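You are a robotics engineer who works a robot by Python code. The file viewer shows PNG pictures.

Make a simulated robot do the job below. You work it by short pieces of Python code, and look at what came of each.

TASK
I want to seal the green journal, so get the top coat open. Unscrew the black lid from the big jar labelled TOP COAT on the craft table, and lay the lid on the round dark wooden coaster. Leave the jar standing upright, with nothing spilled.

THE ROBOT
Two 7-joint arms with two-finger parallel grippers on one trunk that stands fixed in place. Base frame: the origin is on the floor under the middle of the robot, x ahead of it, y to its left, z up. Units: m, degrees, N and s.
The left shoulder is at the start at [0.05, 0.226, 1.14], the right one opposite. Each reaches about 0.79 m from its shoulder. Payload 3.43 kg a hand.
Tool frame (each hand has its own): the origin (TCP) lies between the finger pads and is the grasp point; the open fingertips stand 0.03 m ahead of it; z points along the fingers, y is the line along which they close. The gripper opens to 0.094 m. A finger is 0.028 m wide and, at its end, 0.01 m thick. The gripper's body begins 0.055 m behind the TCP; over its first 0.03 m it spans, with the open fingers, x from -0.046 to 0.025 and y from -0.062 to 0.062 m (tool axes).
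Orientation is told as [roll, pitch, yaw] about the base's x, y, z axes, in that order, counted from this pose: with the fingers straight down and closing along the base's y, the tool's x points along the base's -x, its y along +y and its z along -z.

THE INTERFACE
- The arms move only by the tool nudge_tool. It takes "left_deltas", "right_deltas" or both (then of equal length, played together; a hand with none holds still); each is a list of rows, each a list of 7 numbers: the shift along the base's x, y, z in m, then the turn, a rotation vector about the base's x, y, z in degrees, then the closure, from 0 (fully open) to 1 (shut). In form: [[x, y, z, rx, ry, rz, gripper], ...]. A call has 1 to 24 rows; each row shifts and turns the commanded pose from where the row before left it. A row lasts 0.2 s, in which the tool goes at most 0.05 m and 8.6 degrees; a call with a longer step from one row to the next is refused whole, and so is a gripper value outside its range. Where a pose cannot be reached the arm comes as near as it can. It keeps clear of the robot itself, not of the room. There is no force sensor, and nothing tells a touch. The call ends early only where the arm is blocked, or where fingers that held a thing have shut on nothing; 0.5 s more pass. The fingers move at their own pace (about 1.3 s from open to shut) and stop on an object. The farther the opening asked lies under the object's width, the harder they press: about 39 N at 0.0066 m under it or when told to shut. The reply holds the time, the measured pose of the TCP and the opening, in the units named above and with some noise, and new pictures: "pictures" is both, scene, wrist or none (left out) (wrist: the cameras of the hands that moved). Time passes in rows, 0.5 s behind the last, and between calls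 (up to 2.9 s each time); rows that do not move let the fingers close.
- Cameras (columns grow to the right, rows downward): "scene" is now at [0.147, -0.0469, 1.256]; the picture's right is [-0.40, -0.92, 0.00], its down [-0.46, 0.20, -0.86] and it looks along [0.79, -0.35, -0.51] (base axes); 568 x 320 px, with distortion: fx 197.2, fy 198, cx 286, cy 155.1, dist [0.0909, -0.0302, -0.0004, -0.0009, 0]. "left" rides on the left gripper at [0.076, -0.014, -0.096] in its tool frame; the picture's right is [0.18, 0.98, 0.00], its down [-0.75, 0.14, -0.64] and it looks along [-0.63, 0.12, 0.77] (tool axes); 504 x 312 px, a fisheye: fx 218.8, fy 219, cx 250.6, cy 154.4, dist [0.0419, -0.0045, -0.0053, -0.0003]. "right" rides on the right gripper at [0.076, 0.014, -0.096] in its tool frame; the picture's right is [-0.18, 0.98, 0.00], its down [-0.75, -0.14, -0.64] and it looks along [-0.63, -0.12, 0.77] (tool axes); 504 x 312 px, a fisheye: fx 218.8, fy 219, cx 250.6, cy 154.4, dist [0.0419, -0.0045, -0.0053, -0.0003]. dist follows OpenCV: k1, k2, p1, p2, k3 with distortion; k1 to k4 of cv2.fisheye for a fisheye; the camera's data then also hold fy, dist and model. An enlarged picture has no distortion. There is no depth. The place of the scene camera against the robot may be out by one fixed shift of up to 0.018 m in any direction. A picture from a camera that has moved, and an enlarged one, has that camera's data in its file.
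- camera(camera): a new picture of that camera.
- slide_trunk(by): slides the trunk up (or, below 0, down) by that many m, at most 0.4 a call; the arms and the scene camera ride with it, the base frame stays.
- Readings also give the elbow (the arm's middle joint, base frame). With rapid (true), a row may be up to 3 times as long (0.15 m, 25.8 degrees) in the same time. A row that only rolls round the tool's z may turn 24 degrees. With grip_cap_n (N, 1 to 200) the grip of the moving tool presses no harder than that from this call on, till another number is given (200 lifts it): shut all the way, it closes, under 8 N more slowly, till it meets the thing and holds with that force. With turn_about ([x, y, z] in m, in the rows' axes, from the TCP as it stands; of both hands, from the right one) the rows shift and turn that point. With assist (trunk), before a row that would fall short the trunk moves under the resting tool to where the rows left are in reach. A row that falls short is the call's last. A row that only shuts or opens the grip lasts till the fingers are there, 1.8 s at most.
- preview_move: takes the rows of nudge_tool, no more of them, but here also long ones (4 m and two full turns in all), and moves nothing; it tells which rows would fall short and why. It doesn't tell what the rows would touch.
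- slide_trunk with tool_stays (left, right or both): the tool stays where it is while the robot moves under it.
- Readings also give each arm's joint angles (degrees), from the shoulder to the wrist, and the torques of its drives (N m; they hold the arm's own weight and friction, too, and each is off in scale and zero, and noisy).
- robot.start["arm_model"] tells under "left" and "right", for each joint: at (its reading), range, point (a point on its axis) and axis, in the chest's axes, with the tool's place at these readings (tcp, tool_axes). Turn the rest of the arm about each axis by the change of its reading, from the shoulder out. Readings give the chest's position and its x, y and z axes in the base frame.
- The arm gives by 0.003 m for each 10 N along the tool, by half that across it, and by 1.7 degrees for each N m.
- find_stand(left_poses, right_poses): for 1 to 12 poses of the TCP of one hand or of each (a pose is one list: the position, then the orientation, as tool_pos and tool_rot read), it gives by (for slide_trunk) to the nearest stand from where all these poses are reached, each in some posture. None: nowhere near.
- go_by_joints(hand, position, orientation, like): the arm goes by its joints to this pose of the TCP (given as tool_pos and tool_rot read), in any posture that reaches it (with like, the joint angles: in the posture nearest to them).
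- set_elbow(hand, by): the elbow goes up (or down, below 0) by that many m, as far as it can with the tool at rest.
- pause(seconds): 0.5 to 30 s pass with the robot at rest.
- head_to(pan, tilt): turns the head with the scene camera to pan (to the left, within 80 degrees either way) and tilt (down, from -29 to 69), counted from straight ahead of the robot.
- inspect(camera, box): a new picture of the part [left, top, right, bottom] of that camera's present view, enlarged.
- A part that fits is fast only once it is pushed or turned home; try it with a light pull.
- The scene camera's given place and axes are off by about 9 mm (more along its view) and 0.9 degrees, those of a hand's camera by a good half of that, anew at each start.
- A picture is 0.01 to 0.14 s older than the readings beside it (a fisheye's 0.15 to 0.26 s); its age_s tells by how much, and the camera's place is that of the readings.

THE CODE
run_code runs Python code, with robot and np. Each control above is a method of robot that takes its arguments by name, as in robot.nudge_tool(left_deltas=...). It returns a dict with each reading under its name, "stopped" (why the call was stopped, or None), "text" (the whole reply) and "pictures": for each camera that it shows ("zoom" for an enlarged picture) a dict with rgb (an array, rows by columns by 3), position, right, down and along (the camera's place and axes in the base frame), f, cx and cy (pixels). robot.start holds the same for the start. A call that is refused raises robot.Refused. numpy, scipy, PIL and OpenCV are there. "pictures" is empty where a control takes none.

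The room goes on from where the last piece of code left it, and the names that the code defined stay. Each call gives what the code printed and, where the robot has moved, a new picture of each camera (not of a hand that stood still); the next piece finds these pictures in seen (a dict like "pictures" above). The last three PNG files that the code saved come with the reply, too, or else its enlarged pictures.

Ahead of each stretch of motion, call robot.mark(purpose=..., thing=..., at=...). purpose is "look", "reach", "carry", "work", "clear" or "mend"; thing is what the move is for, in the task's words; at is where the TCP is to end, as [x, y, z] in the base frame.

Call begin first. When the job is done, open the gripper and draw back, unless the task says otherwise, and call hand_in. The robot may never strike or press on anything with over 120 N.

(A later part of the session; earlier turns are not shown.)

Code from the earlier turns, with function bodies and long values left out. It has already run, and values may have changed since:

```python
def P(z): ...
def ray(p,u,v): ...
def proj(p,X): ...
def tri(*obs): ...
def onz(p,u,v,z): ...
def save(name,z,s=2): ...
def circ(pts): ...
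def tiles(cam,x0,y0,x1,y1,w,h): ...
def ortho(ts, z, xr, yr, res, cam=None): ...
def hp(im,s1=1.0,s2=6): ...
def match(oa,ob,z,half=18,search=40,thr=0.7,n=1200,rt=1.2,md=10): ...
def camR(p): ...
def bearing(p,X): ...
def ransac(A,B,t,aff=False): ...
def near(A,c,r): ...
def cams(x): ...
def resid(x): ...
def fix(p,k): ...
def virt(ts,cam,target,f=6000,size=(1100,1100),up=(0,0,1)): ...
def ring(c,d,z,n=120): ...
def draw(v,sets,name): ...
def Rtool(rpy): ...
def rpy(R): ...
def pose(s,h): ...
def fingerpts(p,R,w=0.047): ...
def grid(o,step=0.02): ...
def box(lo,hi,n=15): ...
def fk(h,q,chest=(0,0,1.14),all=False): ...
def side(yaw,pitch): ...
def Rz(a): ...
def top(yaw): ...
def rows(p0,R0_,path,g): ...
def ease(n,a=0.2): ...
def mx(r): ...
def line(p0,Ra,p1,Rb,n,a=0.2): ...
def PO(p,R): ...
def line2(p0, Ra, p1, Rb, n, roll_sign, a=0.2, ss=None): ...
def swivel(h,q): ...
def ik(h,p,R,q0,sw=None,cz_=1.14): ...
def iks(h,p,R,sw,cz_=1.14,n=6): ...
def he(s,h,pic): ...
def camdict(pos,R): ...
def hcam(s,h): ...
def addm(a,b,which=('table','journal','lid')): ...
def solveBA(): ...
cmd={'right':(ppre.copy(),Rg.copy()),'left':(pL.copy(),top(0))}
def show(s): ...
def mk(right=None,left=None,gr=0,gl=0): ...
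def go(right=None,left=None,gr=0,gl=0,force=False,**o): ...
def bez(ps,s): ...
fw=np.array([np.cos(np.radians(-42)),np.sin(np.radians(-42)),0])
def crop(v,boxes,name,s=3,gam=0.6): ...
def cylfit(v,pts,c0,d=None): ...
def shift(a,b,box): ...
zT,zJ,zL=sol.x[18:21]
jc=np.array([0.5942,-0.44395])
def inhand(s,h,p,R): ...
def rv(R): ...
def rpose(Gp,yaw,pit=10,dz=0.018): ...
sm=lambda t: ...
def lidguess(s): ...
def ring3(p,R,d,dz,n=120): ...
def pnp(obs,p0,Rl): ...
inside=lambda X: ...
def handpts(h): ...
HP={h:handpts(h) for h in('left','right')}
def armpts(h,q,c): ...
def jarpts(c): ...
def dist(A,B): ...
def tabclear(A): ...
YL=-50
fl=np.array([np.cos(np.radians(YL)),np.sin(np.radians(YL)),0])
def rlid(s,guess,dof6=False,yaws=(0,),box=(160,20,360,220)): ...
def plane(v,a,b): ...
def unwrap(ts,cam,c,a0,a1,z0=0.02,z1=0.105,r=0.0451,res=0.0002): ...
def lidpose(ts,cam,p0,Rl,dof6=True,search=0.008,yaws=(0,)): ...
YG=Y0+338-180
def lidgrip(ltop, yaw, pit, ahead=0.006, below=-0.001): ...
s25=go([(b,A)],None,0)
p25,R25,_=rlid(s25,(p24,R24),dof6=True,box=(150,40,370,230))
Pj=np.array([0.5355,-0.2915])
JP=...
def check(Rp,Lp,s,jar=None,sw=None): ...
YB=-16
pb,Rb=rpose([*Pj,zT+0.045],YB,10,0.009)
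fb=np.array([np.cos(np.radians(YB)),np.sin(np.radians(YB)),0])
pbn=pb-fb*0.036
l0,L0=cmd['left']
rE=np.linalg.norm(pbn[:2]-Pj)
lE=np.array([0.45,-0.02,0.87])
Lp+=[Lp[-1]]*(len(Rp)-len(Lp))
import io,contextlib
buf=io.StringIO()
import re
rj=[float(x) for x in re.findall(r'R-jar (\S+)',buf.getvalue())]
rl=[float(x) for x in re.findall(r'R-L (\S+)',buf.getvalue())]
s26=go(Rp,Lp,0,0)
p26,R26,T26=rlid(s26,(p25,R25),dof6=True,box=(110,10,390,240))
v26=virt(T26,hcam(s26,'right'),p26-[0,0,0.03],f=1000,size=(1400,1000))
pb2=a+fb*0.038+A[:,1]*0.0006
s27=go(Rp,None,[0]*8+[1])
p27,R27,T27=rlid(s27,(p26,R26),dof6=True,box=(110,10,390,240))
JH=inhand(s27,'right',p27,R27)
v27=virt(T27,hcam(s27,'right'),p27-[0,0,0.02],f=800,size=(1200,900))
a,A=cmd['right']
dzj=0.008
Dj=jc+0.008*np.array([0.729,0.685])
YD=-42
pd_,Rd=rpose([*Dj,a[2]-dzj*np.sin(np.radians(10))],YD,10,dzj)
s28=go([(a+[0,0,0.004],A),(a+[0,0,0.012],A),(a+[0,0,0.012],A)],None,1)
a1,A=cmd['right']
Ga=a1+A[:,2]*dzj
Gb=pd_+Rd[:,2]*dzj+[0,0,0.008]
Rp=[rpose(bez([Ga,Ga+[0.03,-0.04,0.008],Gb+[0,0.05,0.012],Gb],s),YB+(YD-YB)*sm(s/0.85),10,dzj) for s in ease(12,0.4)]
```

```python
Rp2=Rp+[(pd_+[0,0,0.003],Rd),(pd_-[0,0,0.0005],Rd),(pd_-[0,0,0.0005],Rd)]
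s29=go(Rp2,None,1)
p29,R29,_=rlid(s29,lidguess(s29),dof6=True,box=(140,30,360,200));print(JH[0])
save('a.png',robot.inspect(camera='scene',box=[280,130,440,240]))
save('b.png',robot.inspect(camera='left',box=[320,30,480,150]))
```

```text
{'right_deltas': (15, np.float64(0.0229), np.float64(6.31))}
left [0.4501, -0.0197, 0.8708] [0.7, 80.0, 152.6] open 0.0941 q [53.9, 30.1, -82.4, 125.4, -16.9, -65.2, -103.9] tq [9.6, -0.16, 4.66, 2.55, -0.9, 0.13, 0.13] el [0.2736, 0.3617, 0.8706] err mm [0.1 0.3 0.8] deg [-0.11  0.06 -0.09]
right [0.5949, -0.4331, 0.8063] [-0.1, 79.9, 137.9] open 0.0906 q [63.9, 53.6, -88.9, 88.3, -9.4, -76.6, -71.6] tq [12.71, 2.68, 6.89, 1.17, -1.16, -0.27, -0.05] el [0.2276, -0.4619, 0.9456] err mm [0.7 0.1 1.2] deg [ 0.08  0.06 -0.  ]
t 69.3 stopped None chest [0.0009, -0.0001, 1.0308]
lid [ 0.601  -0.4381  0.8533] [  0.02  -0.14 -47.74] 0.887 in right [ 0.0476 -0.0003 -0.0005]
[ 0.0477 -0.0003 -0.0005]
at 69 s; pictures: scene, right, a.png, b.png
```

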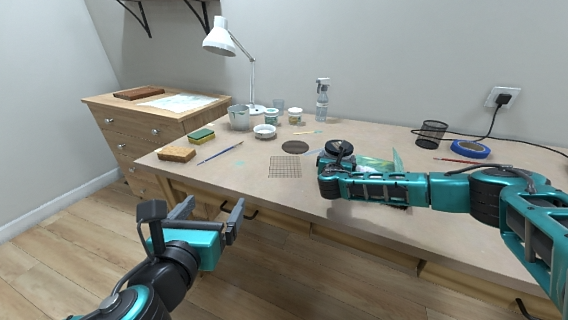

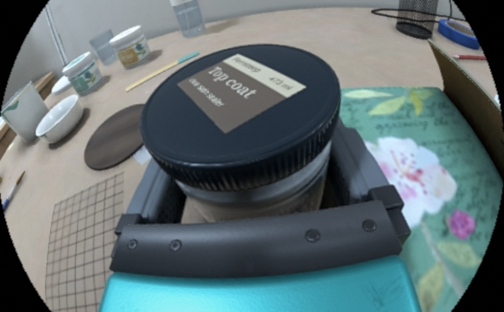

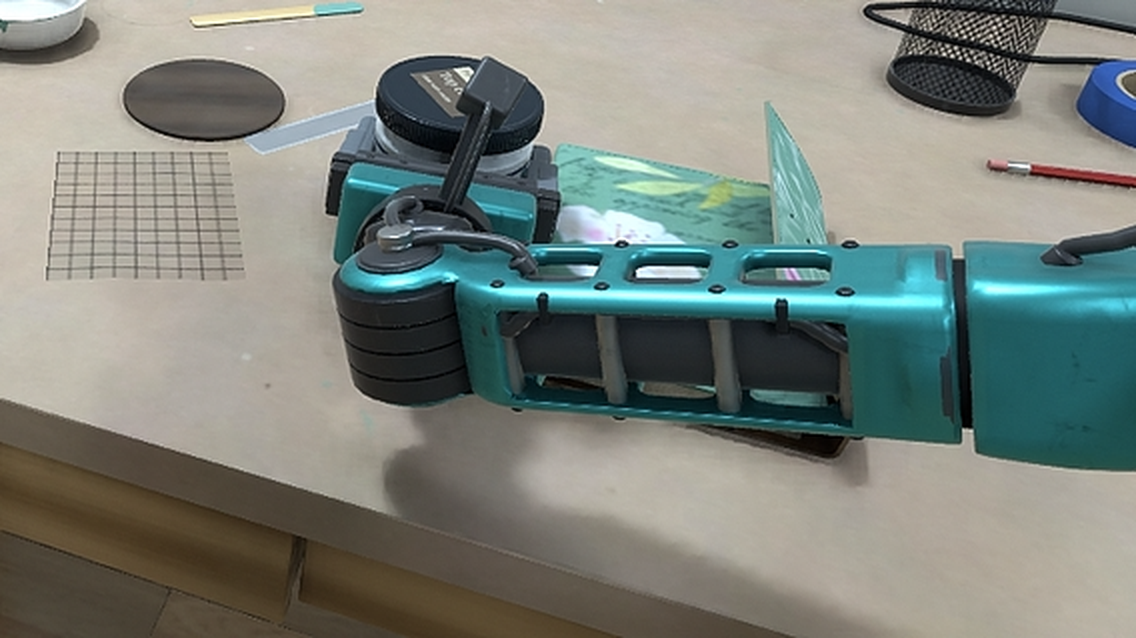

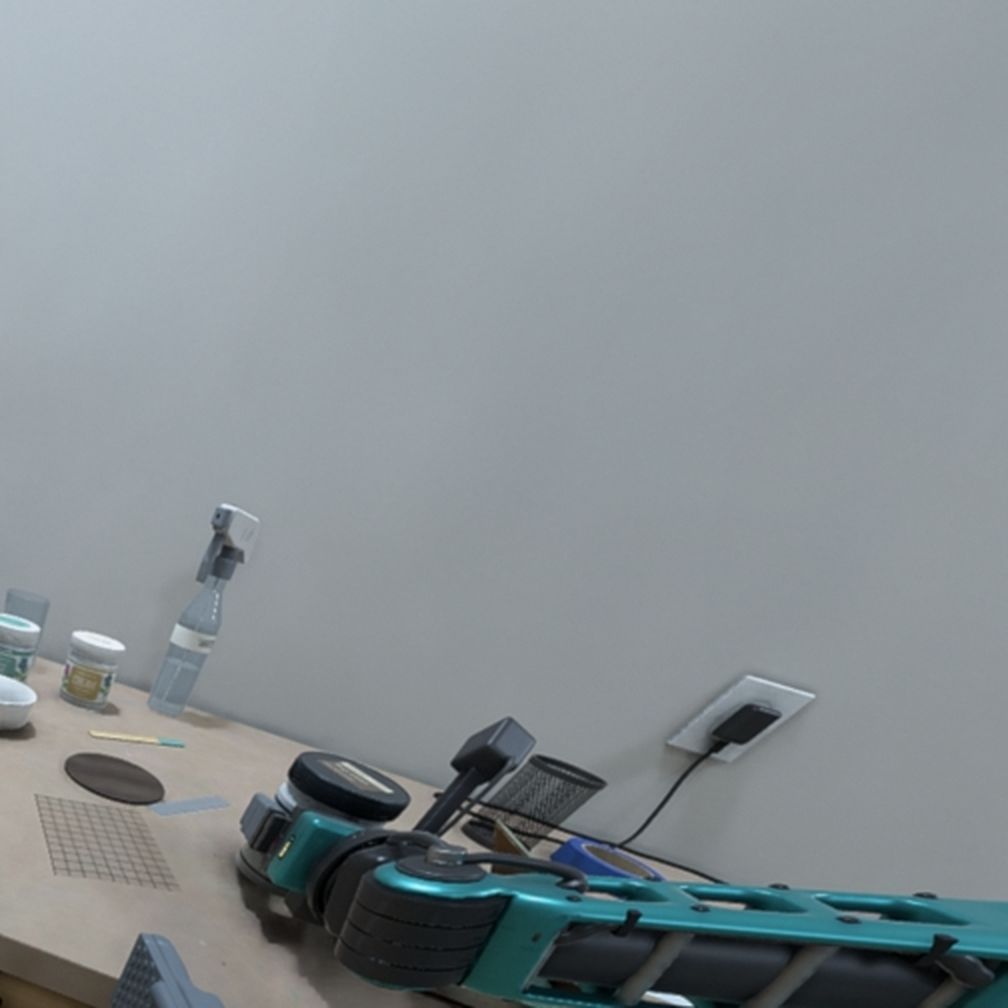

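```python
a,A=cmd['right'];fd=fw.copy();PIT=27
ltop=a+A@JH[0]*1.0+[0,0,0.0003];ltop-=A[:,1]*(JH[0][1]);print(ltop)
pe,Re=lidgrip(ltop,YD,PIT,ahead=0.008);pen=pe-fd*0.024
robot.mark(purpose='reach',thing='black lid (lying loose on the jar)',at=[*map(float,pe)])
Rp=[(a,A),(a-fd*0.008+[0,0,0.001],A),(a-fd*0.022+[0,0,0.003],A)]
b=Rp[-1][0]
for s in 1-(1-np.arange(1,8)/7)**1.4: Rp.append((bez([b,b-fd*0.028+[0,0,0.008],pen-fd*0.02,pen],s),side(YD,10+(PIT-10)*s)))
Rp+=[Rp[-1]]*2
print([dist(p_+HP['right']@R_.T,jarpts(ltop)+[0,0,0.005]) for p_,R_ in Rp],[round(float(((p_+HP['right']@R_.T-ltop)@fd).max()),3) for p_,R_ in Rp])
s30=go(Rp,None,0)
p30,R30,T30=rlid(s30,(p29,R29),dof6=True,box=(130,30,380,240))
print('wanted',Re.T@(ltop-pen))
v30=virt(T30,hcam(s30,'right'),p30,f=1100,size=(1300,1000))
draw(v30,[(ring3(p30,R30,0.092,-0.003),(255,0,0)),(fingerpts(*pose(s30,'right')),(255,255,0))],'a.png')
```

```text
[ 0.6    -0.4384  0.8524]
[0.003, 0.003, 0.001, 0.002, 0.004, 0.005, 0.004, 0.004, 0.003, 0.003, 0.003, 0.003] [0.024, 0.016, 0.002, -0.01, -0.016, -0.018, -0.016, -0.012, -0.007, -0.003, -0.003, -0.003]
{'right_deltas': (12, np.float64(0.0156), np.float64(3.3))}
left [0.45, -0.0197, 0.8708] [0.7, 80.0, 152.6] open 0.0941 q [53.9, 30.1, -82.4, 125.4, -16.9, -65.2, -103.9] tq [9.95, -0.59, 4.87, 2.52, -0.9, 0.16, 0.16] el [0.2736, 0.3617, 0.8706] err mm [0.  0.3 0.8] deg [-0.11  0.06 -0.09]
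right [0.5746, -0.4134, 0.8649] [-0.1, 62.9, 138.2] open 0.0943 q [73.4, 59.5, -83.0, 100.4, 17.0, -81.0, -88.2] tq [11.21, 1.73, 6.6, 1.3, -0.96, 0.0, 0.03] el [0.2158, -0.4768, 0.9838] err mm [1.7 0.7 0.4] deg [0.1  0.04 0.29]
t 71.9 stopped None chest [0.0008, -0.0, 1.0307]
lid [ 0.6012 -0.437   0.8524] [  0.27  -0.31 -47.62] 0.965 in right [ 0.0051 -0.0001  0.0373]
wanted [ 0.0057 -0.      0.0379]
at 72 s; pictures: scene, right, a.png
```

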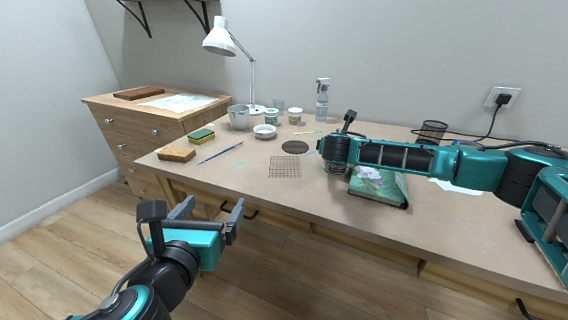

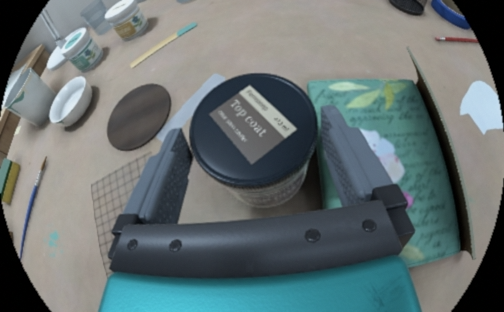

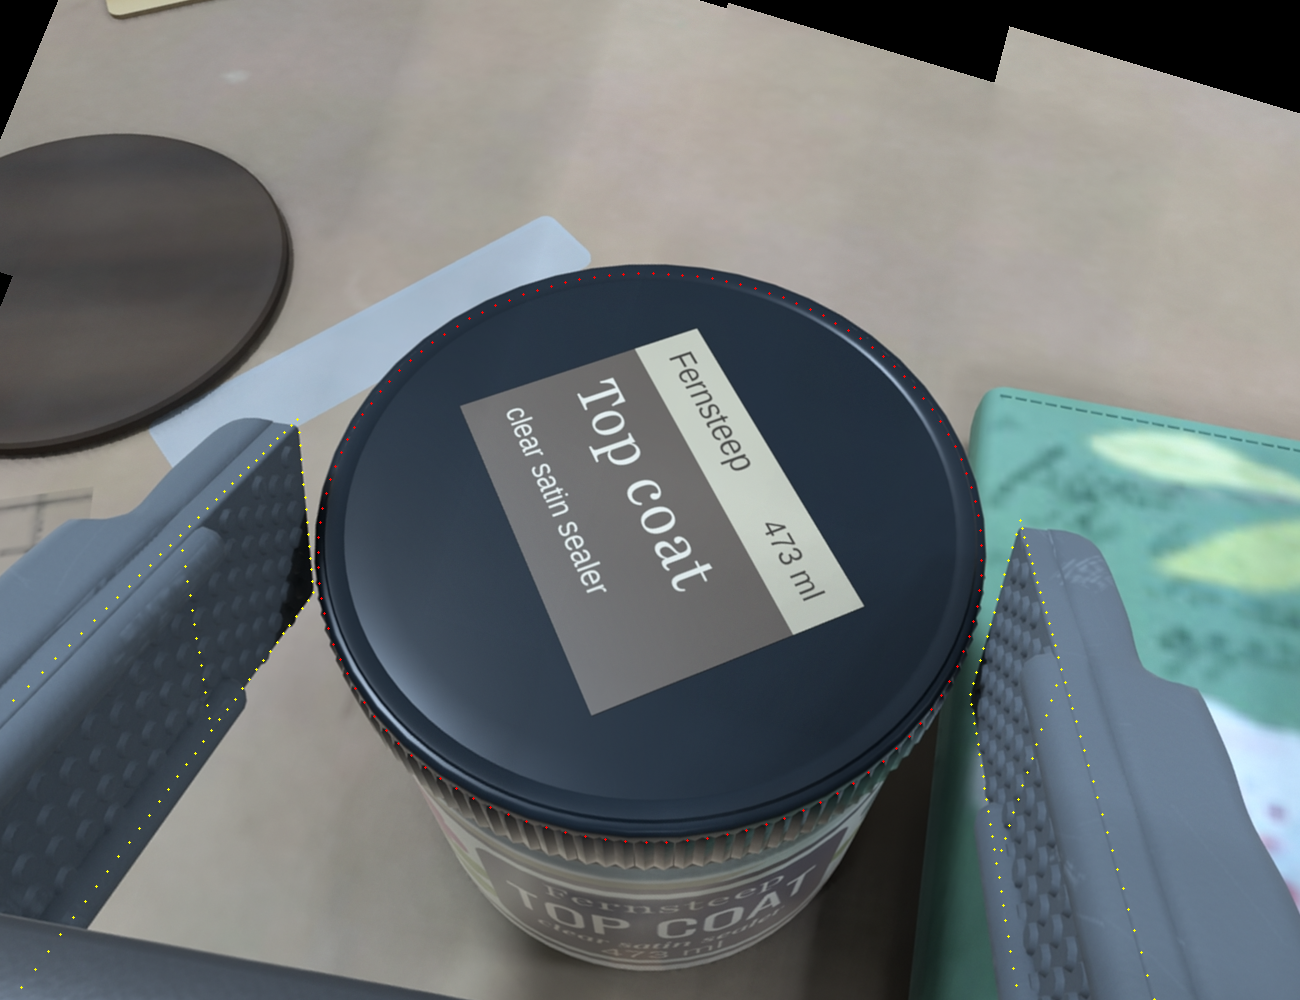

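```python
pe2=pe-fd*0.0005-[0,0,0.0003]
Rp=line(pen,Re,pe2,Re,5,0.3)+[(pe2,Re)]*2
s31=go(Rp,None,[0]*6+[1])
p31,R31,T31=rlid(s31,(p30,R30),dof6=True,box=(130,30,380,240))
JH=inhand(s31,'right',p31,R31)
za=robot.inspect(camera='left',box=[335,115,405,175]);save('a.png',za)
assert 0.088<s31['right_opening']<0.0935
lc=pe2+Re@JH[0]
def lidat(c,yaw): R=side(yaw,PIT);return np.array(c)-R@JH[0],R
YC=-16;cc=np.array([0.7930,-0.3748,zT+0.005+0.015])
robot.mark(purpose='carry',thing='black lid (to the dark wooden coaster)',at=[*map(float,lidat(cc,YC)[0])])
Rp=[lidat(lc+[0,0,z_],y_) for z_,y_ in((0.0003,-39),(0.001,-33),(0.003,-27),(0.006,-22),(0.009,-20),(0.009,-20))]
s32=go(Rp,None,1)
p32,R32,T32=rlid(s32,lidguess(s32),dof6=True,box=(130,30,380,240))
zb=robot.inspect(camera='left',box=[335,115,405,175]);save('b.png',zb)
```

```text
{'right_deltas': (7, np.float64(0.0064), np.float64(0.0))}
left [0.45, -0.0197, 0.8708] [0.7, 80.0, 152.6] open 0.0941 q [53.9, 30.1, -82.4, 125.4, -16.9, -65.2, -103.9] tq [9.74, -0.63, 4.66, 2.29, -0.83, 0.13, 0.13] el [0.2736, 0.3617, 0.8706] err mm [0.  0.3 0.8] deg [-0.11  0.06 -0.09]
right [0.5928, -0.4279, 0.8634] [0.0, 62.9, 138.3] open 0.0914 q [73.7, 58.3, -82.6, 95.0, 17.5, -77.1, -90.1] tq [11.75, 1.91, 6.72, 1.11, -0.85, 0.1, -0.03] el [0.2198, -0.4752, 0.9817] err mm [ 2.4  1.9 -0.8] deg [0.07 0.07 0.3 ]
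t 74.2 stopped None chest [0.0008, -0.0, 1.0307]
lid [ 0.6023 -0.4363  0.8511] [  0.41  -0.29 -47.15] 0.958 in right [-0.0052 -0.0001  0.0169]
{'right_deltas': (6, np.float64(0.0032), np.float64(6.0))}
left [0.45, -0.0197, 0.8709] [0.6, 80.1, 152.5] open 0.0941 q [53.9, 30.1, -82.4, 125.4, -16.9, -65.2, -103.9] tq [9.59, -0.79, 4.49, 2.24, -0.83, 0.12, 0.14] el [0.2736, 0.3617, 0.8706] err mm [0.  0.3 0.9] deg [-0.14 -0.04 -0.09]
right [0.5901, -0.4322, 0.8727] [0.2, 63.3, 160.1] open 0.0914 q [73.3, 69.9, -82.6, 100.1, 21.6, -51.4, -102.9] tq [10.45, 2.57, 7.13, 0.84, -0.67, 0.34, -0.02] el [0.1713, -0.5044, 0.9965] err mm [ 2.2  1.7 -0.5] deg [-0.19 -0.25 -0.08]
t 75.5 stopped None chest [0.0007, -0.0001, 1.0307]
lid [ 0.6021 -0.4366  0.8603] [  0.35  -0.68 -25.49] 0.929 in right [-0.0053 -0.0001  0.017 ]
at 76 s; pictures: scene, right, a.png, b.png
```

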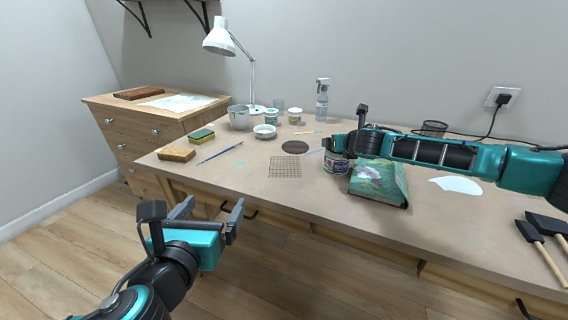

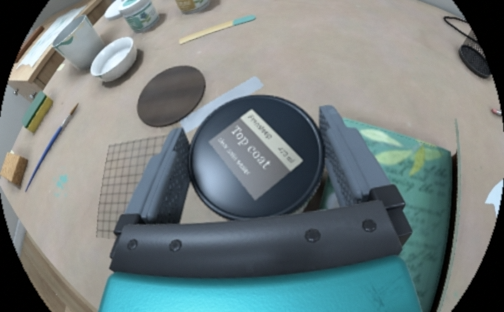

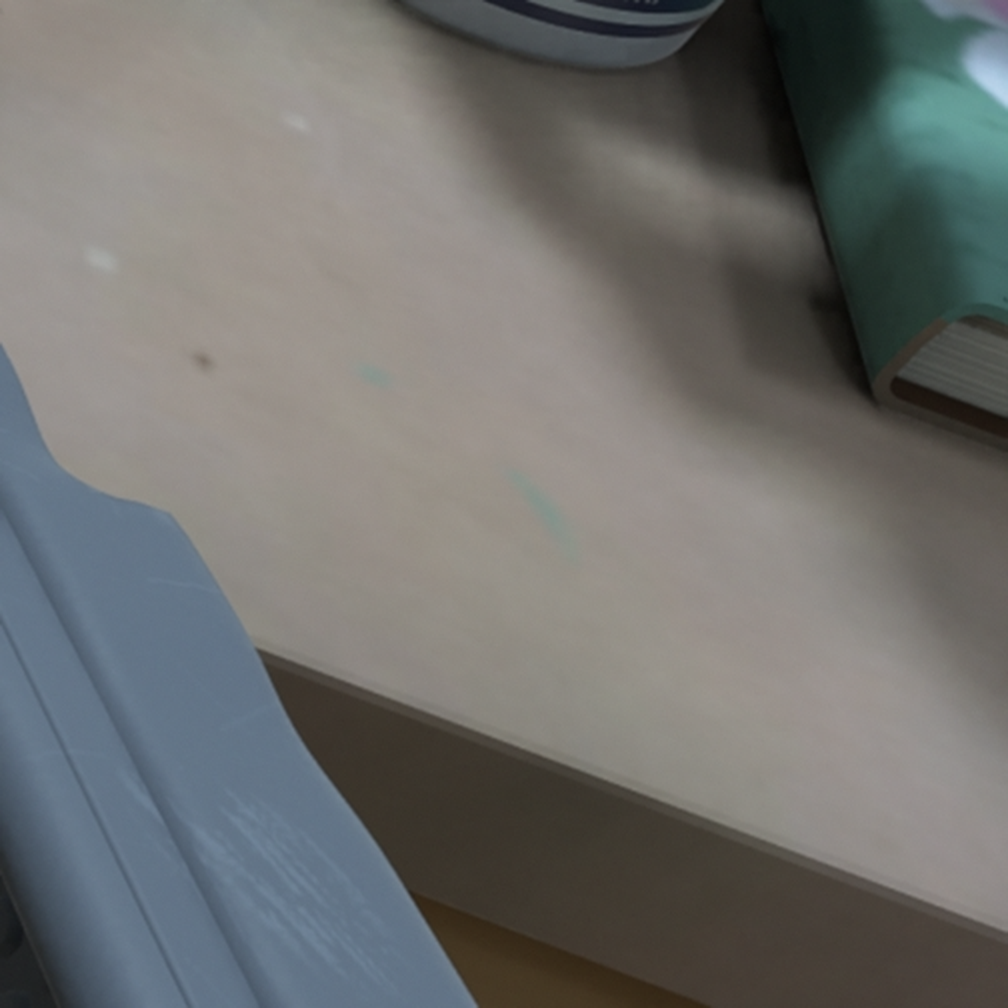

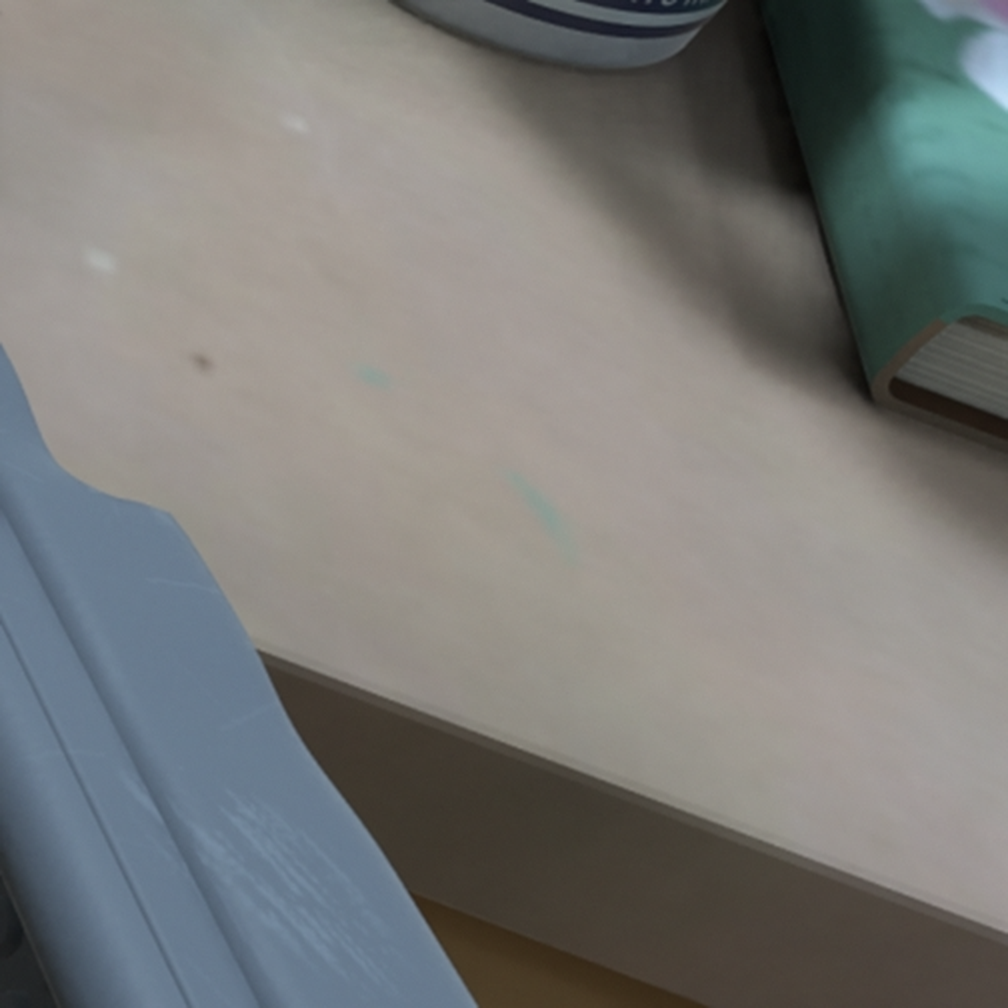

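```python
JH=inhand(s32,'right',p32,R32);a,A=cmd['right'];l1_=a+A@JH[0];Jn=l1_[:2].copy()
ch=cc+[0,0,0.062];YC=-17
Rp=[lidat(bez([l1_,l1_+[0,0,0.06],ch+[-0.08,0.02,0.06],ch],s),-20+(YC+20)*s) for s in ease(12,0.35)];Rp.append(Rp[-1])
qr,_=check(Rp,None,s32,jar=Jn)
print(robot.preview_move(**mk(Rp+[lidat(ch-[0,0,0.018],YC)],None,1))['text'])
q2,e=ik('right',*lidat(cc,YC),qr,None,0.986);X=armpts('right',q2,0.986);print(q2,e,dist(X,jarpts(Jn)),dist(X,JP),tabclear(X),swivel('right',q2))
save('a.png',robot.inspect(camera='scene',box=[300,125,390,190]))
```

```text
0 [  74.   70.  -83.  100.   22.  -52. -104.] e 0.00 0.00 R-jar 0.002 L-jar 0.335 R-L 0.255 tabR 0.09 tabL 9 journal 0.068 elbow [ 0.167 -0.505  0.999]
1 [  75.   70.  -82.  101.   24.  -52. -105.] e 0.00 0.00 R-jar 0.004 L-jar 0.335 R-L 0.256 tabR 0.097 tabL 9 journal 0.076 elbow [ 0.167 -0.505  1.001]
2 [  76.   70.  -82.  100.   25.  -53. -107.] e 0.00 0.00 R-jar 0.014 L-jar 0.335 R-L 0.257 tabR 0.107 tabL 9 journal 0.087 elbow [ 0.171 -0.504  1.003]
3 [  77.   67.  -81.   98.   27.  -54. -109.] e 0.00 0.00 R-jar 0.024 L-jar 0.335 R-L 0.254 tabR 0.117 tabL 9 journal 0.1 elbow [ 0.183 -0.498  1.004]
4 [  79.   63.  -81.   94.   28.  -54. -110.] e 0.00 0.00 R-jar 0.03 L-jar 0.335 R-L 0.245 tabR 0.123 tabL 9 journal 0.115 elbow [ 0.204 -0.487  1.003]
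5 [  79.   57.  -81.   87.   28.  -53. -111.] e 0.00 0.00 R-jar 0.031 L-jar 0.335 R-L 0.233 tabR 0.122 tabL 9 journal 0.131 elbow [ 0.229 -0.47   1.   ]
6 [  82.   51.  -86.   79.   29.  -50. -111.] e 0.00 0.00 R-jar 0.035 L-jar 0.335 R-L 0.223 tabR 0.116 tabL 9 journal 0.143 elbow [ 0.256 -0.449  1.005]
7 [  82.   44.  -86.   68.   30.  -46. -112.] e 0.00 0.00 R-jar 0.038 L-jar 0.335 R-L 0.218 tabR 0.104 tabL 9 journal 0.143 elbow [ 0.281 -0.421  0.999]
8 [  81.   37.  -87.   56.   31.  -40. -115.] e 0.00 0.00 R-jar 0.046 L-jar 0.335 R-L 0.221 tabR 0.09 tabL 9 journal 0.143 elbow [ 0.302 -0.393  0.993]
9 [  81.   32.  -87.   45.   34.  -35. -119.] e 0.00 0.00 R-jar 0.047 L-jar 0.335 R-L 0.223 tabR 0.078 tabL 9 journal 0.148 elbow [ 0.316 -0.367  0.988]
10 [  80.   27.  -87.   37.   37.  -31. -123.] e 0.00 0.00 R-jar 0.048 L-jar 0.335 R-L 0.217 tabR 0.07 tabL 9 journal 0.149 elbow [ 0.325 -0.348  0.984]
11 [  80.   26.  -87.   33.   38.  -30. -125.] e 0.00 0.00 R-jar 0.048 L-jar 0.335 R-L 0.214 tabR 0.067 tabL 9 journal 0.149 elbow [ 0.328 -0.34   0.983]
12 [  80.   26.  -87.   33.   38.  -30. -125.] e 0.00 0.00 R-jar 0.048 L-jar 0.335 R-L 0.214 tabR 0.067 tabL 9 journal 0.149 elbow [ 0.328 -0.34   0.983]
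[  54.   30.  -82.  125.  -17.  -65. -104.]
every row is in reach
[  78.3919   24.505   -86.8285   30.7368   37.0239  -27.8259 -123.4662] 3.1522570107090324e-07 0.033 0.1 0.005 88.85756471911508
at 76 s; pictures: scene, a.png
```

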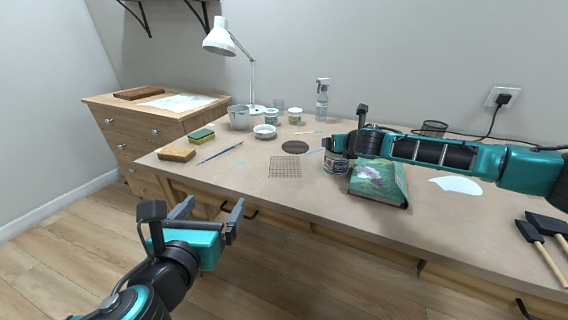

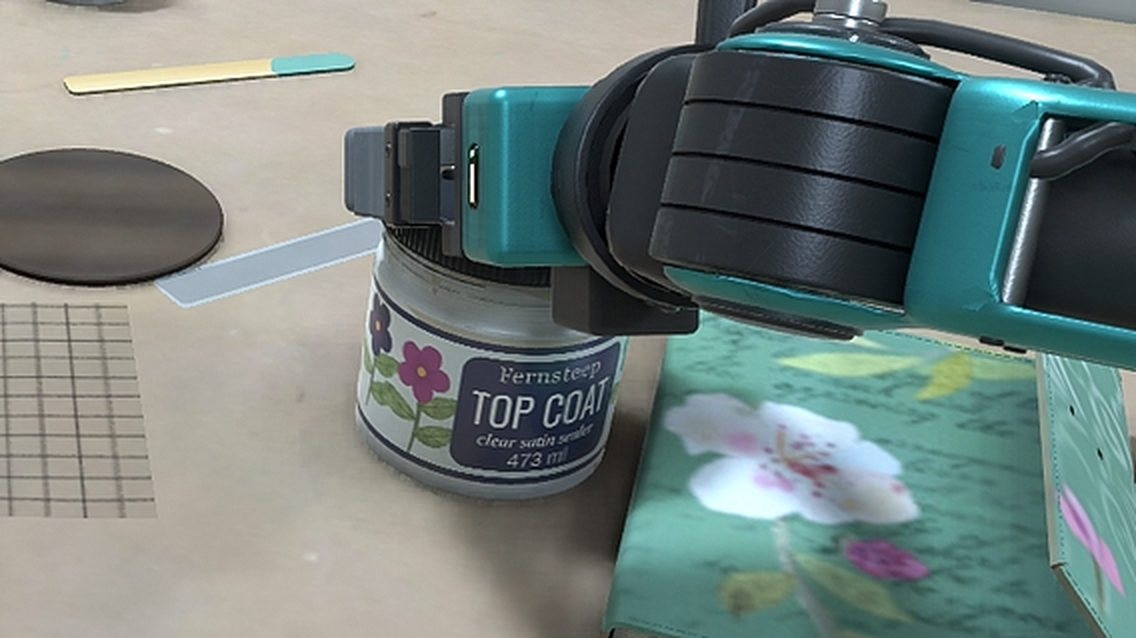

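```python
HP['right']=np.vstack([HP['right'],box((-0.046,0,-0.10),(0,0.047,-0.055),5)])
Rp=[lidat(bez([l1_,l1_+[0,0,0.07],ch+[-0.08,0.025,0.065],ch],s),-20+(YC+20)*s) for s in ease(12,0.35)]
print([dist(p_+HP['right']@R_.T,jarpts(Jn)) for p_,R_ in Rp+[lidat(cc,YC)]])
s33=go(Rp,None,1)
X=armpts('right',np.array(s33['right_joint angles']),s33['chest position'][2]-0.062);print('clear of jar when down',dist(X,jarpts(Jn)))
assert s33['stopped'] is None and dist(X,jarpts(Jn))>0.02
s34=robot.slide_trunk(by=-0.045)
for h in cmd: cmd[h]=(cmd[h][0]-[0,0,0.045],cmd[h][1])
show(s34)
p34,R34,T34=rlid(s34,lidguess(s34),dof6=True,box=(110,30,400,240))
v34=virt(T34,hcam(s34,'right'),p34,f=1000,size=(1300,1000))
draw(v34,[(ring3(p34,R34,0.092,-0.003),(255,0,0)),(ring(cc,0.115,zT+0.004),(0,255,0))],'a.png')
TL=tiles('left',270,20,350,80,60,55);vl=virt(TL,hcam(s34,'left'),cc,f=3500,size=(1100,800))
draw(vl,[(ring3(p34,R34,0.092,-0.015),(255,0,0)),(ring(cc,0.115,zT+0.004),(0,255,0))],'b.png')
```

```text
[0.003, 0.01, 0.022, 0.034, 0.04, 0.041, 0.043, 0.032, 0.035, 0.036, 0.037, 0.038, 0.033]
{'right_deltas': (12, np.float64(0.037), np.float64(0.38))}
left [0.4501, -0.0197, 0.8708] [0.7, 80.0, 152.7] open 0.0941 q [53.9, 30.1, -82.4, 125.4, -16.8, -65.3, -103.9] tq [9.83, 0.2, 4.63, 2.42, -0.88, 0.21, 0.14] el [0.2736, 0.3617, 0.8706] err mm [0.1 0.3 0.8] deg [-0.11  0.06  0.01]
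right [0.7826, -0.3695, 0.8547] [-0.3, 63.1, 162.9] open 0.0914 q [79.1, 25.1, -83.1, 32.2, 36.9, -30.0, -126.7] tq [17.12, 1.3, 3.63, 1.34, -0.46, 0.6, 0.02] el [0.3297, -0.3367, 0.9761] err mm [1.8 1.6 1.2] deg [ 0.1  -0.14  0.17]
t 78.2 stopped None chest [0.0009, 0.0001, 1.0305]
clear of jar when down 0.034
left [0.4493, -0.0192, 0.8262] [0.6, 80.1, 152.5] open 0.0941 q [53.4, 30.0, -82.0, 125.4, -17.0, -65.1, -104.4] tq [9.43, -0.7, 4.58, 2.43, -0.93, 0.18, 0.19] el [0.2714, 0.3625, 0.8253] err mm [-0.7  0.8  1.2] deg [-0.14 -0.04 -0.09]
right [0.7816, -0.3711, 0.8073] [-0.2, 63.1, 163.0] open 0.0914 q [78.9, 25.1, -82.9, 32.2, 36.5, -29.9, -126.6] tq [16.89, 1.14, 3.31, 0.96, -0.44, 0.61, 0.04] el [0.3287, -0.3371, 0.9319] err mm [ 0.8  0.  -1.2] deg [ 0.06 -0.12  0.18]
t 79.4 stopped None chest [0.0001, 0.0008, 0.9857]
lid [ 0.7939 -0.3747  0.7948] [  0.56  -0.48 -22.22] 0.918 in right [-0.0054 -0.0001  0.0171]
at 79 s; pictures: scene, right, left, a.png, b.png
```

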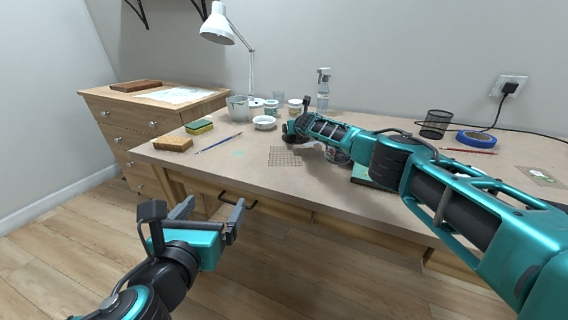

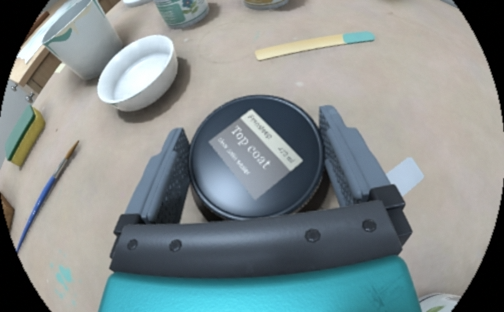

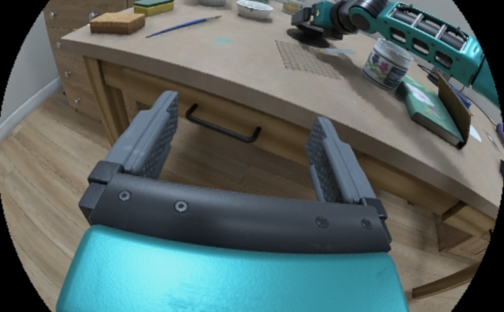

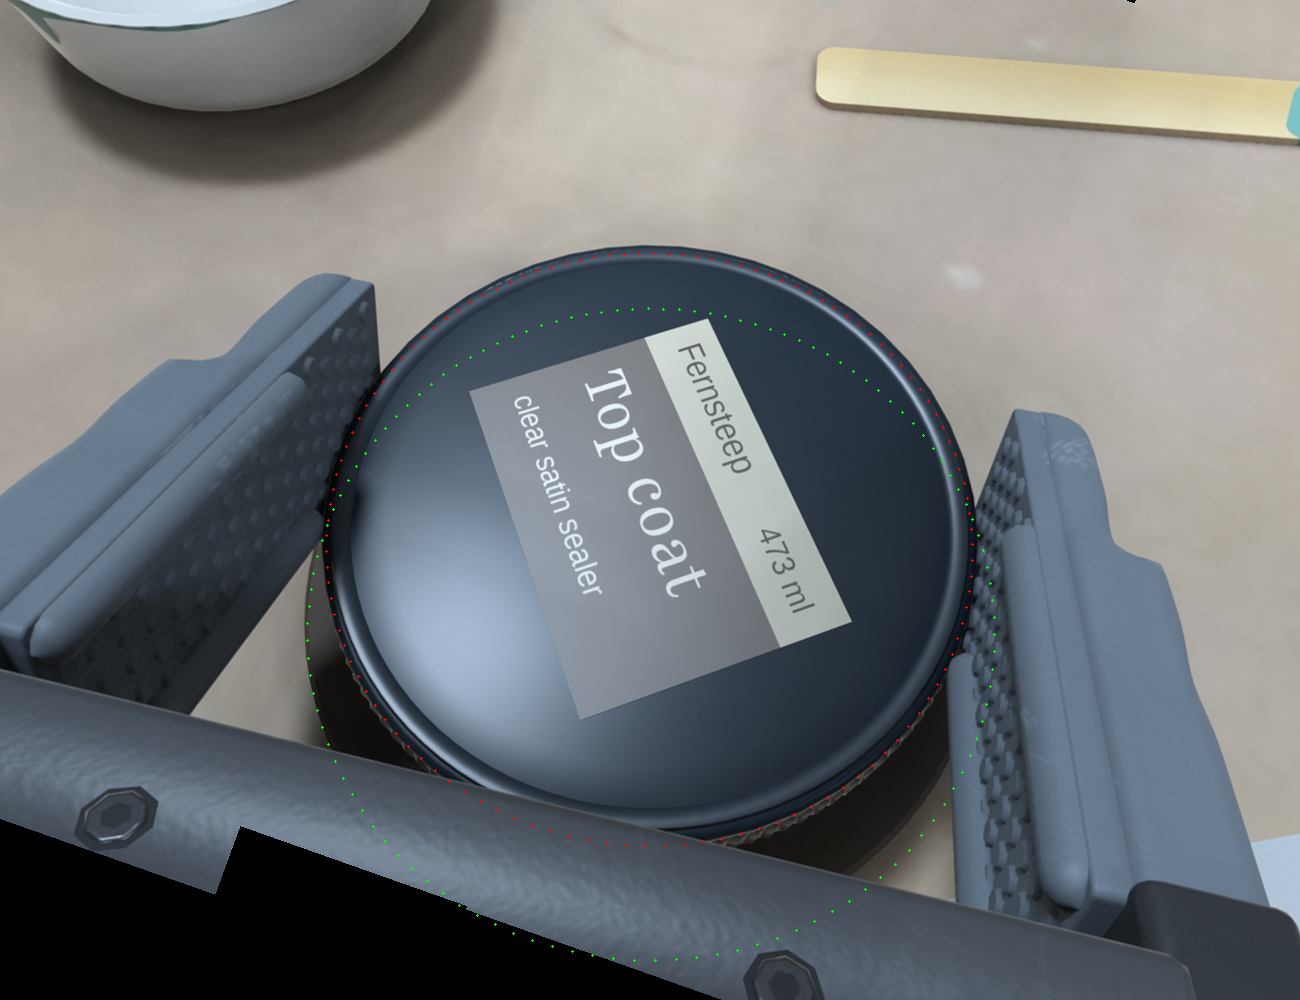

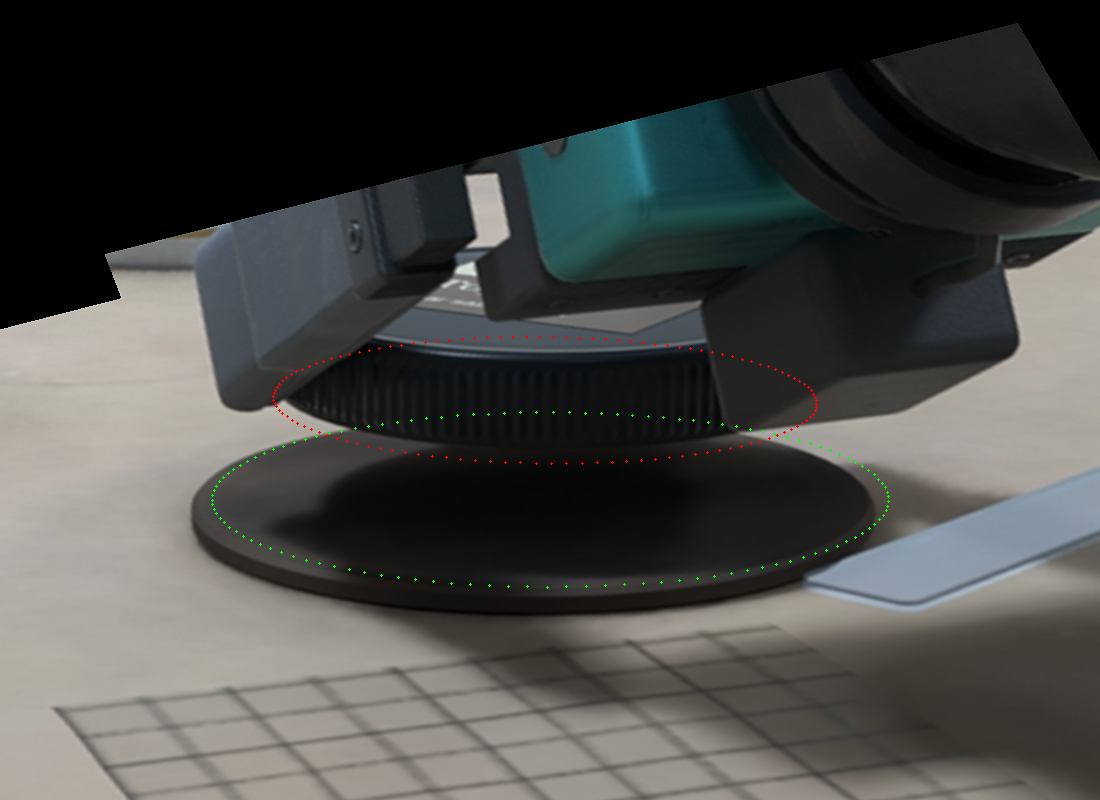

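```python
a,A=cmd['right'];b=a-[0,0,0.014]
s35=go(line(a,A,b,A,3,0.3)+[(b,A)],None,1)
p35,R35,T35=rlid(s35,lidguess(s35),dof6=True,box=(110,30,400,240))
v35=virt(T35,hcam(s35,'right'),p35,f=1000,size=(1300,1000))
draw(v35,[(ring3(p35,R35,0.092,-0.003),(255,0,0)),(ring(cc,0.115,zT+0.004),(0,255,0))],'a.png')
TL=tiles('left',270,20,350,80,60,55);vl=virt(TL,hcam(s35,'left'),cc,f=3500,size=(1100,800));vl['rgb']=(255*(vl['rgb']/255.)**0.55).astype(np.uint8)
draw(vl,[(ring3(p35,R35,0.092,-0.015),(255,0,0)),(ring(cc,0.115,zT+0.004),(0,255,0))],'b.png')
```

```text
{'right_deltas': (4, np.float64(0.0066), np.float64(0.0))}
left [0.4493, -0.0193, 0.8259] [0.7, 80.0, 152.6] open 0.0941 q [53.4, 30.0, -82.0, 125.4, -17.0, -65.1, -104.3] tq [10.05, -0.18, 4.59, 2.45, -0.86, 0.12, 0.1] el [0.2714, 0.3625, 0.8253] err mm [-0.7  0.7  0.9] deg [-0.11  0.06 -0.09]
right [0.7811, -0.3713, 0.7934] [-0.3, 63.1, 162.9] open 0.0914 q [77.6, 24.2, -82.9, 30.4, 35.4, -28.3, -125.5] tq [16.99, 0.49, 3.45, 0.83, -0.37, 0.68, -0.01] el [0.3271, -0.3333, 0.9252] err mm [ 0.3 -0.2 -1.1] deg [ 0.1  -0.14  0.17]
t 80.5 stopped None chest [-0.0, 0.0008, 0.9857]
lid [ 0.7934 -0.3749  0.7809] [  0.6   -0.49 -22.24] 0.918 in right [-0.0054 -0.0001  0.0171]
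at 81 s; pictures: scene, right, a.png, b.png
```

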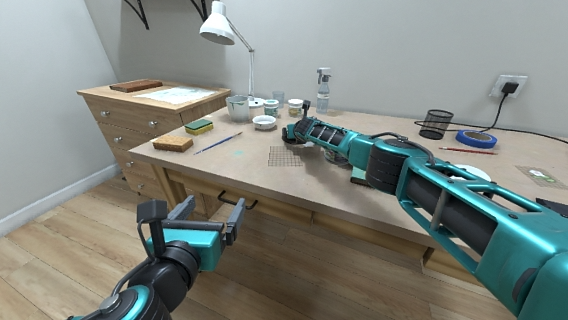

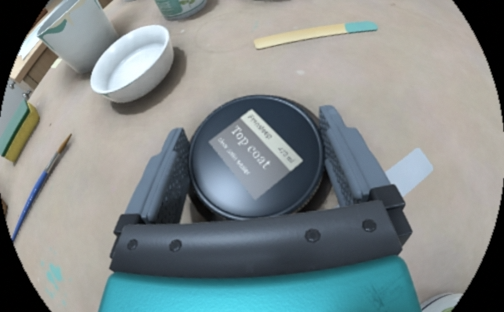

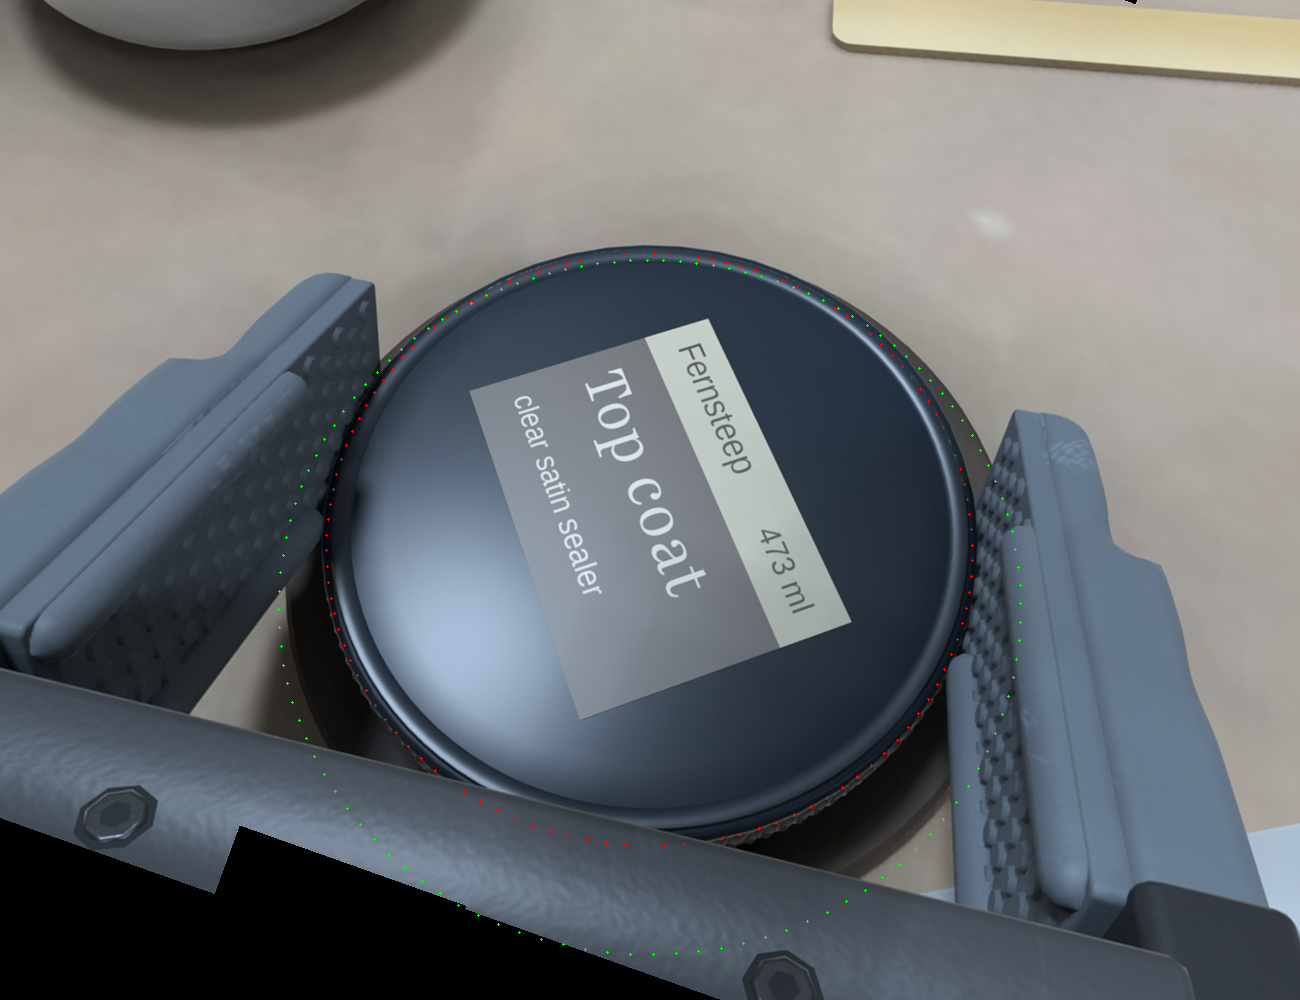

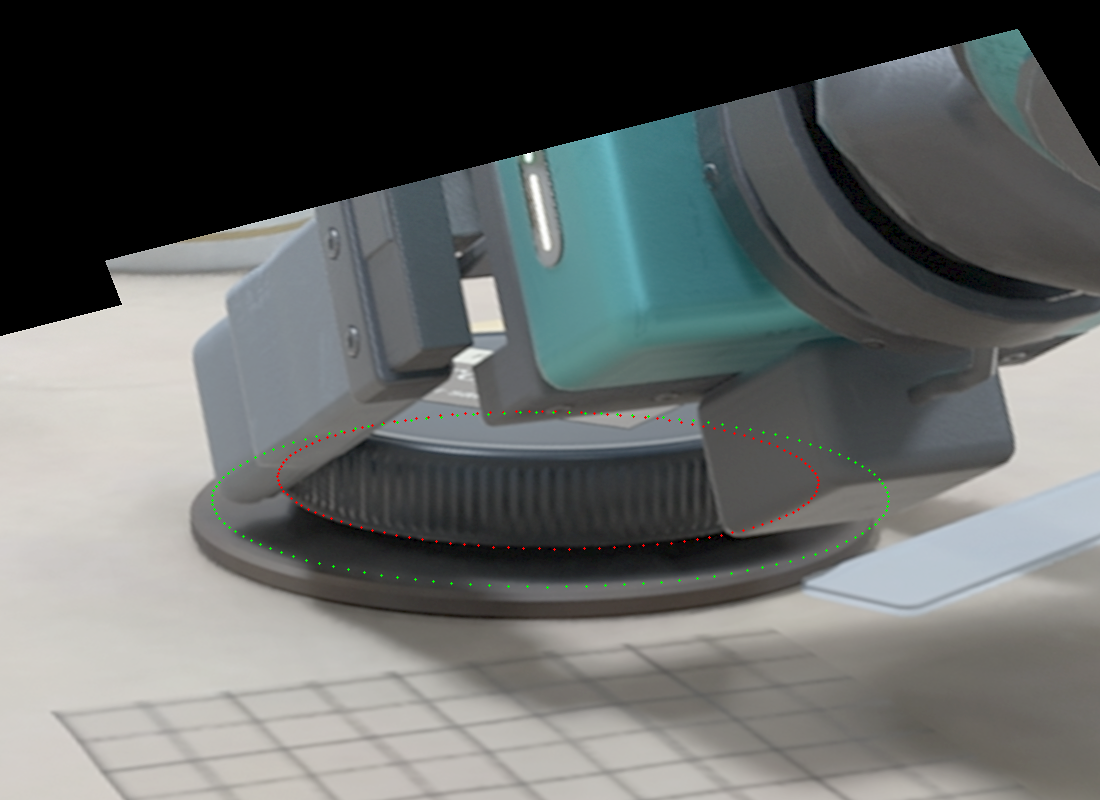

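```python
a,A=cmd['right'];b=a+[0.0005,0,-0.005]
s36=go([((a+b)/2-[0,0,0.0005],A),(b,A),(b,A),(b,A)],None,[1,1,1,0])
p36,R36,T36=rlid(s36,lidguess(s36),dof6=True,box=(150,60,370,230))
TL=tiles('left',270,20,350,80,60,55);vl=virt(TL,hcam(s36,'left'),cc,f=3500,size=(1100,800));vl['rgb']=(255*(vl['rgb']/255.)**0.55).astype(np.uint8)
draw(vl,[],'b.png')
fc=np.array([np.cos(np.radians(YC)),np.sin(np.radians(YC)),0])
pend=np.array([0.56,-0.27,0.95])
Rp=[(bez([b,b-fc*0.035+[0,0,0.04],b-fc*0.10+[0,0,0.12],pend],s),side(YC,PIT)) for s in ease(11,0.45)]
check(Rp,None,s36,jar=Jn);print(robot.preview_move(**mk(Rp,None,0))['text'])
```

```text
{'right_deltas': (4, np.float64(0.003), np.float64(0.0))}
left [0.4491, -0.0192, 0.826] [0.7, 80.1, 152.6] open 0.0941 q [53.4, 30.0, -82.0, 125.4, -17.0, -65.1, -104.3] tq [9.74, -0.48, 4.88, 2.57, -0.82, 0.18, 0.1] el [0.2714, 0.3625, 0.8253] err mm [-0.9  0.8  1. ] deg [-0.15 -0.03 -0.09]
right [0.7824, -0.3704, 0.7905] [0.0, 63.2, 163.1] open 0.0941 q [77.3, 23.4, -82.9, 28.7, 35.6, -27.3, -125.9] tq [15.38, 0.93, 2.95, 0.93, -0.25, 0.4, 0.02] el [0.3291, -0.3279, 0.9262] err mm [1.1 0.7 1. ] deg [-0.06 -0.19  0.1 ]
t 81.6 stopped None chest [-0.0002, 0.0009, 0.9857]
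lid [ 0.7947 -0.374   0.7769] [  0.43  -0.27 -22.38] 0.92 in right [-0.0064 -0.0001  0.0176]
0 [  77.   25.  -83.   32.   34.  -29. -124.] e 0.00 0.00 R-jar 0.031 L-jar 0.334 R-L 0.208 tabR 0.006 tabL 9 journal 0.098 elbow [ 0.327 -0.336  0.926]
1 [  78.   28.  -83.   37.   33.  -32. -122.] e 0.00 0.00 R-jar 0.032 L-jar 0.334 R-L 0.213 tabR 0.012 tabL 9 journal 0.098 elbow [ 0.322 -0.349  0.928]
2 [  78.   31.  -83.   45.   31.  -36. -119.] e 0.00 0.00 R-jar 0.029 L-jar 0.334 R-L 0.219 tabR 0.024 tabL 9 journal 0.102 elbow [ 0.314 -0.367  0.932]
3 [  79.   36.  -82.   56.   29.  -41. -117.] e 0.00 0.00 R-jar 0.026 L-jar 0.334 R-L 0.215 tabR 0.043 tabL 9 journal 0.106 elbow [ 0.303 -0.389  0.939]
4 [  80.   42.  -82.   68.   29.  -49. -115.] e 0.00 0.00 R-jar 0.025 L-jar 0.334 R-L 0.207 tabR 0.069 tabL 9 journal 0.108 elbow [ 0.287 -0.413  0.949]
5 [  82.   47.  -81.   82.   29.  -57. -113.] e 0.00 0.00 R-jar 0.035 L-jar 0.334 R-L 0.202 tabR 0.098 tabL 9 journal 0.12 elbow [ 0.27  -0.434  0.959]
6 [  84.   51.  -80.   94.   30.  -66. -111.] e 0.00 0.00 R-jar 0.042 L-jar 0.334 R-L 0.201 tabR 0.125 tabL 9 journal 0.136 elbow [ 0.256 -0.449  0.969]
7 [  86.   53.  -79.  103.   31.  -73. -108.] e 0.00 0.00 R-jar 0.058 L-jar 0.334 R-L 0.193 tabR 0.143 tabL 9 journal 0.15 elbow [ 0.246 -0.458  0.976]
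8 [  87.   55.  -79.  110.   32.  -79. -106.] e 0.00 0.00 R-jar 0.076 L-jar 0.334 R-L 0.181 tabR 0.155 tabL 9 journal 0.159 elbow [ 0.242 -0.462  0.98 ]
9 [  88.   55.  -78.  114.   32.  -83. -105.] e 0.00 0.00 R-jar 0.09 L-jar 0.334 R-L 0.174 tabR 0.162 tabL 9 journal 0.165 elbow [ 0.24  -0.463  0.983]
10 [  88.   55.  -78.  116.   33.  -84. -104.] e 0.00 0.00 R-jar 0.095 L-jar 0.334 R-L 0.172 tabR 0.164 tabL 9 journal 0.166 elbow [ 0.24  -0.464  0.984]
[  53.   30.  -82.  125.  -17.  -65. -104.]
every row is in reach
at 82 s; pictures: scene, right, b.png
```

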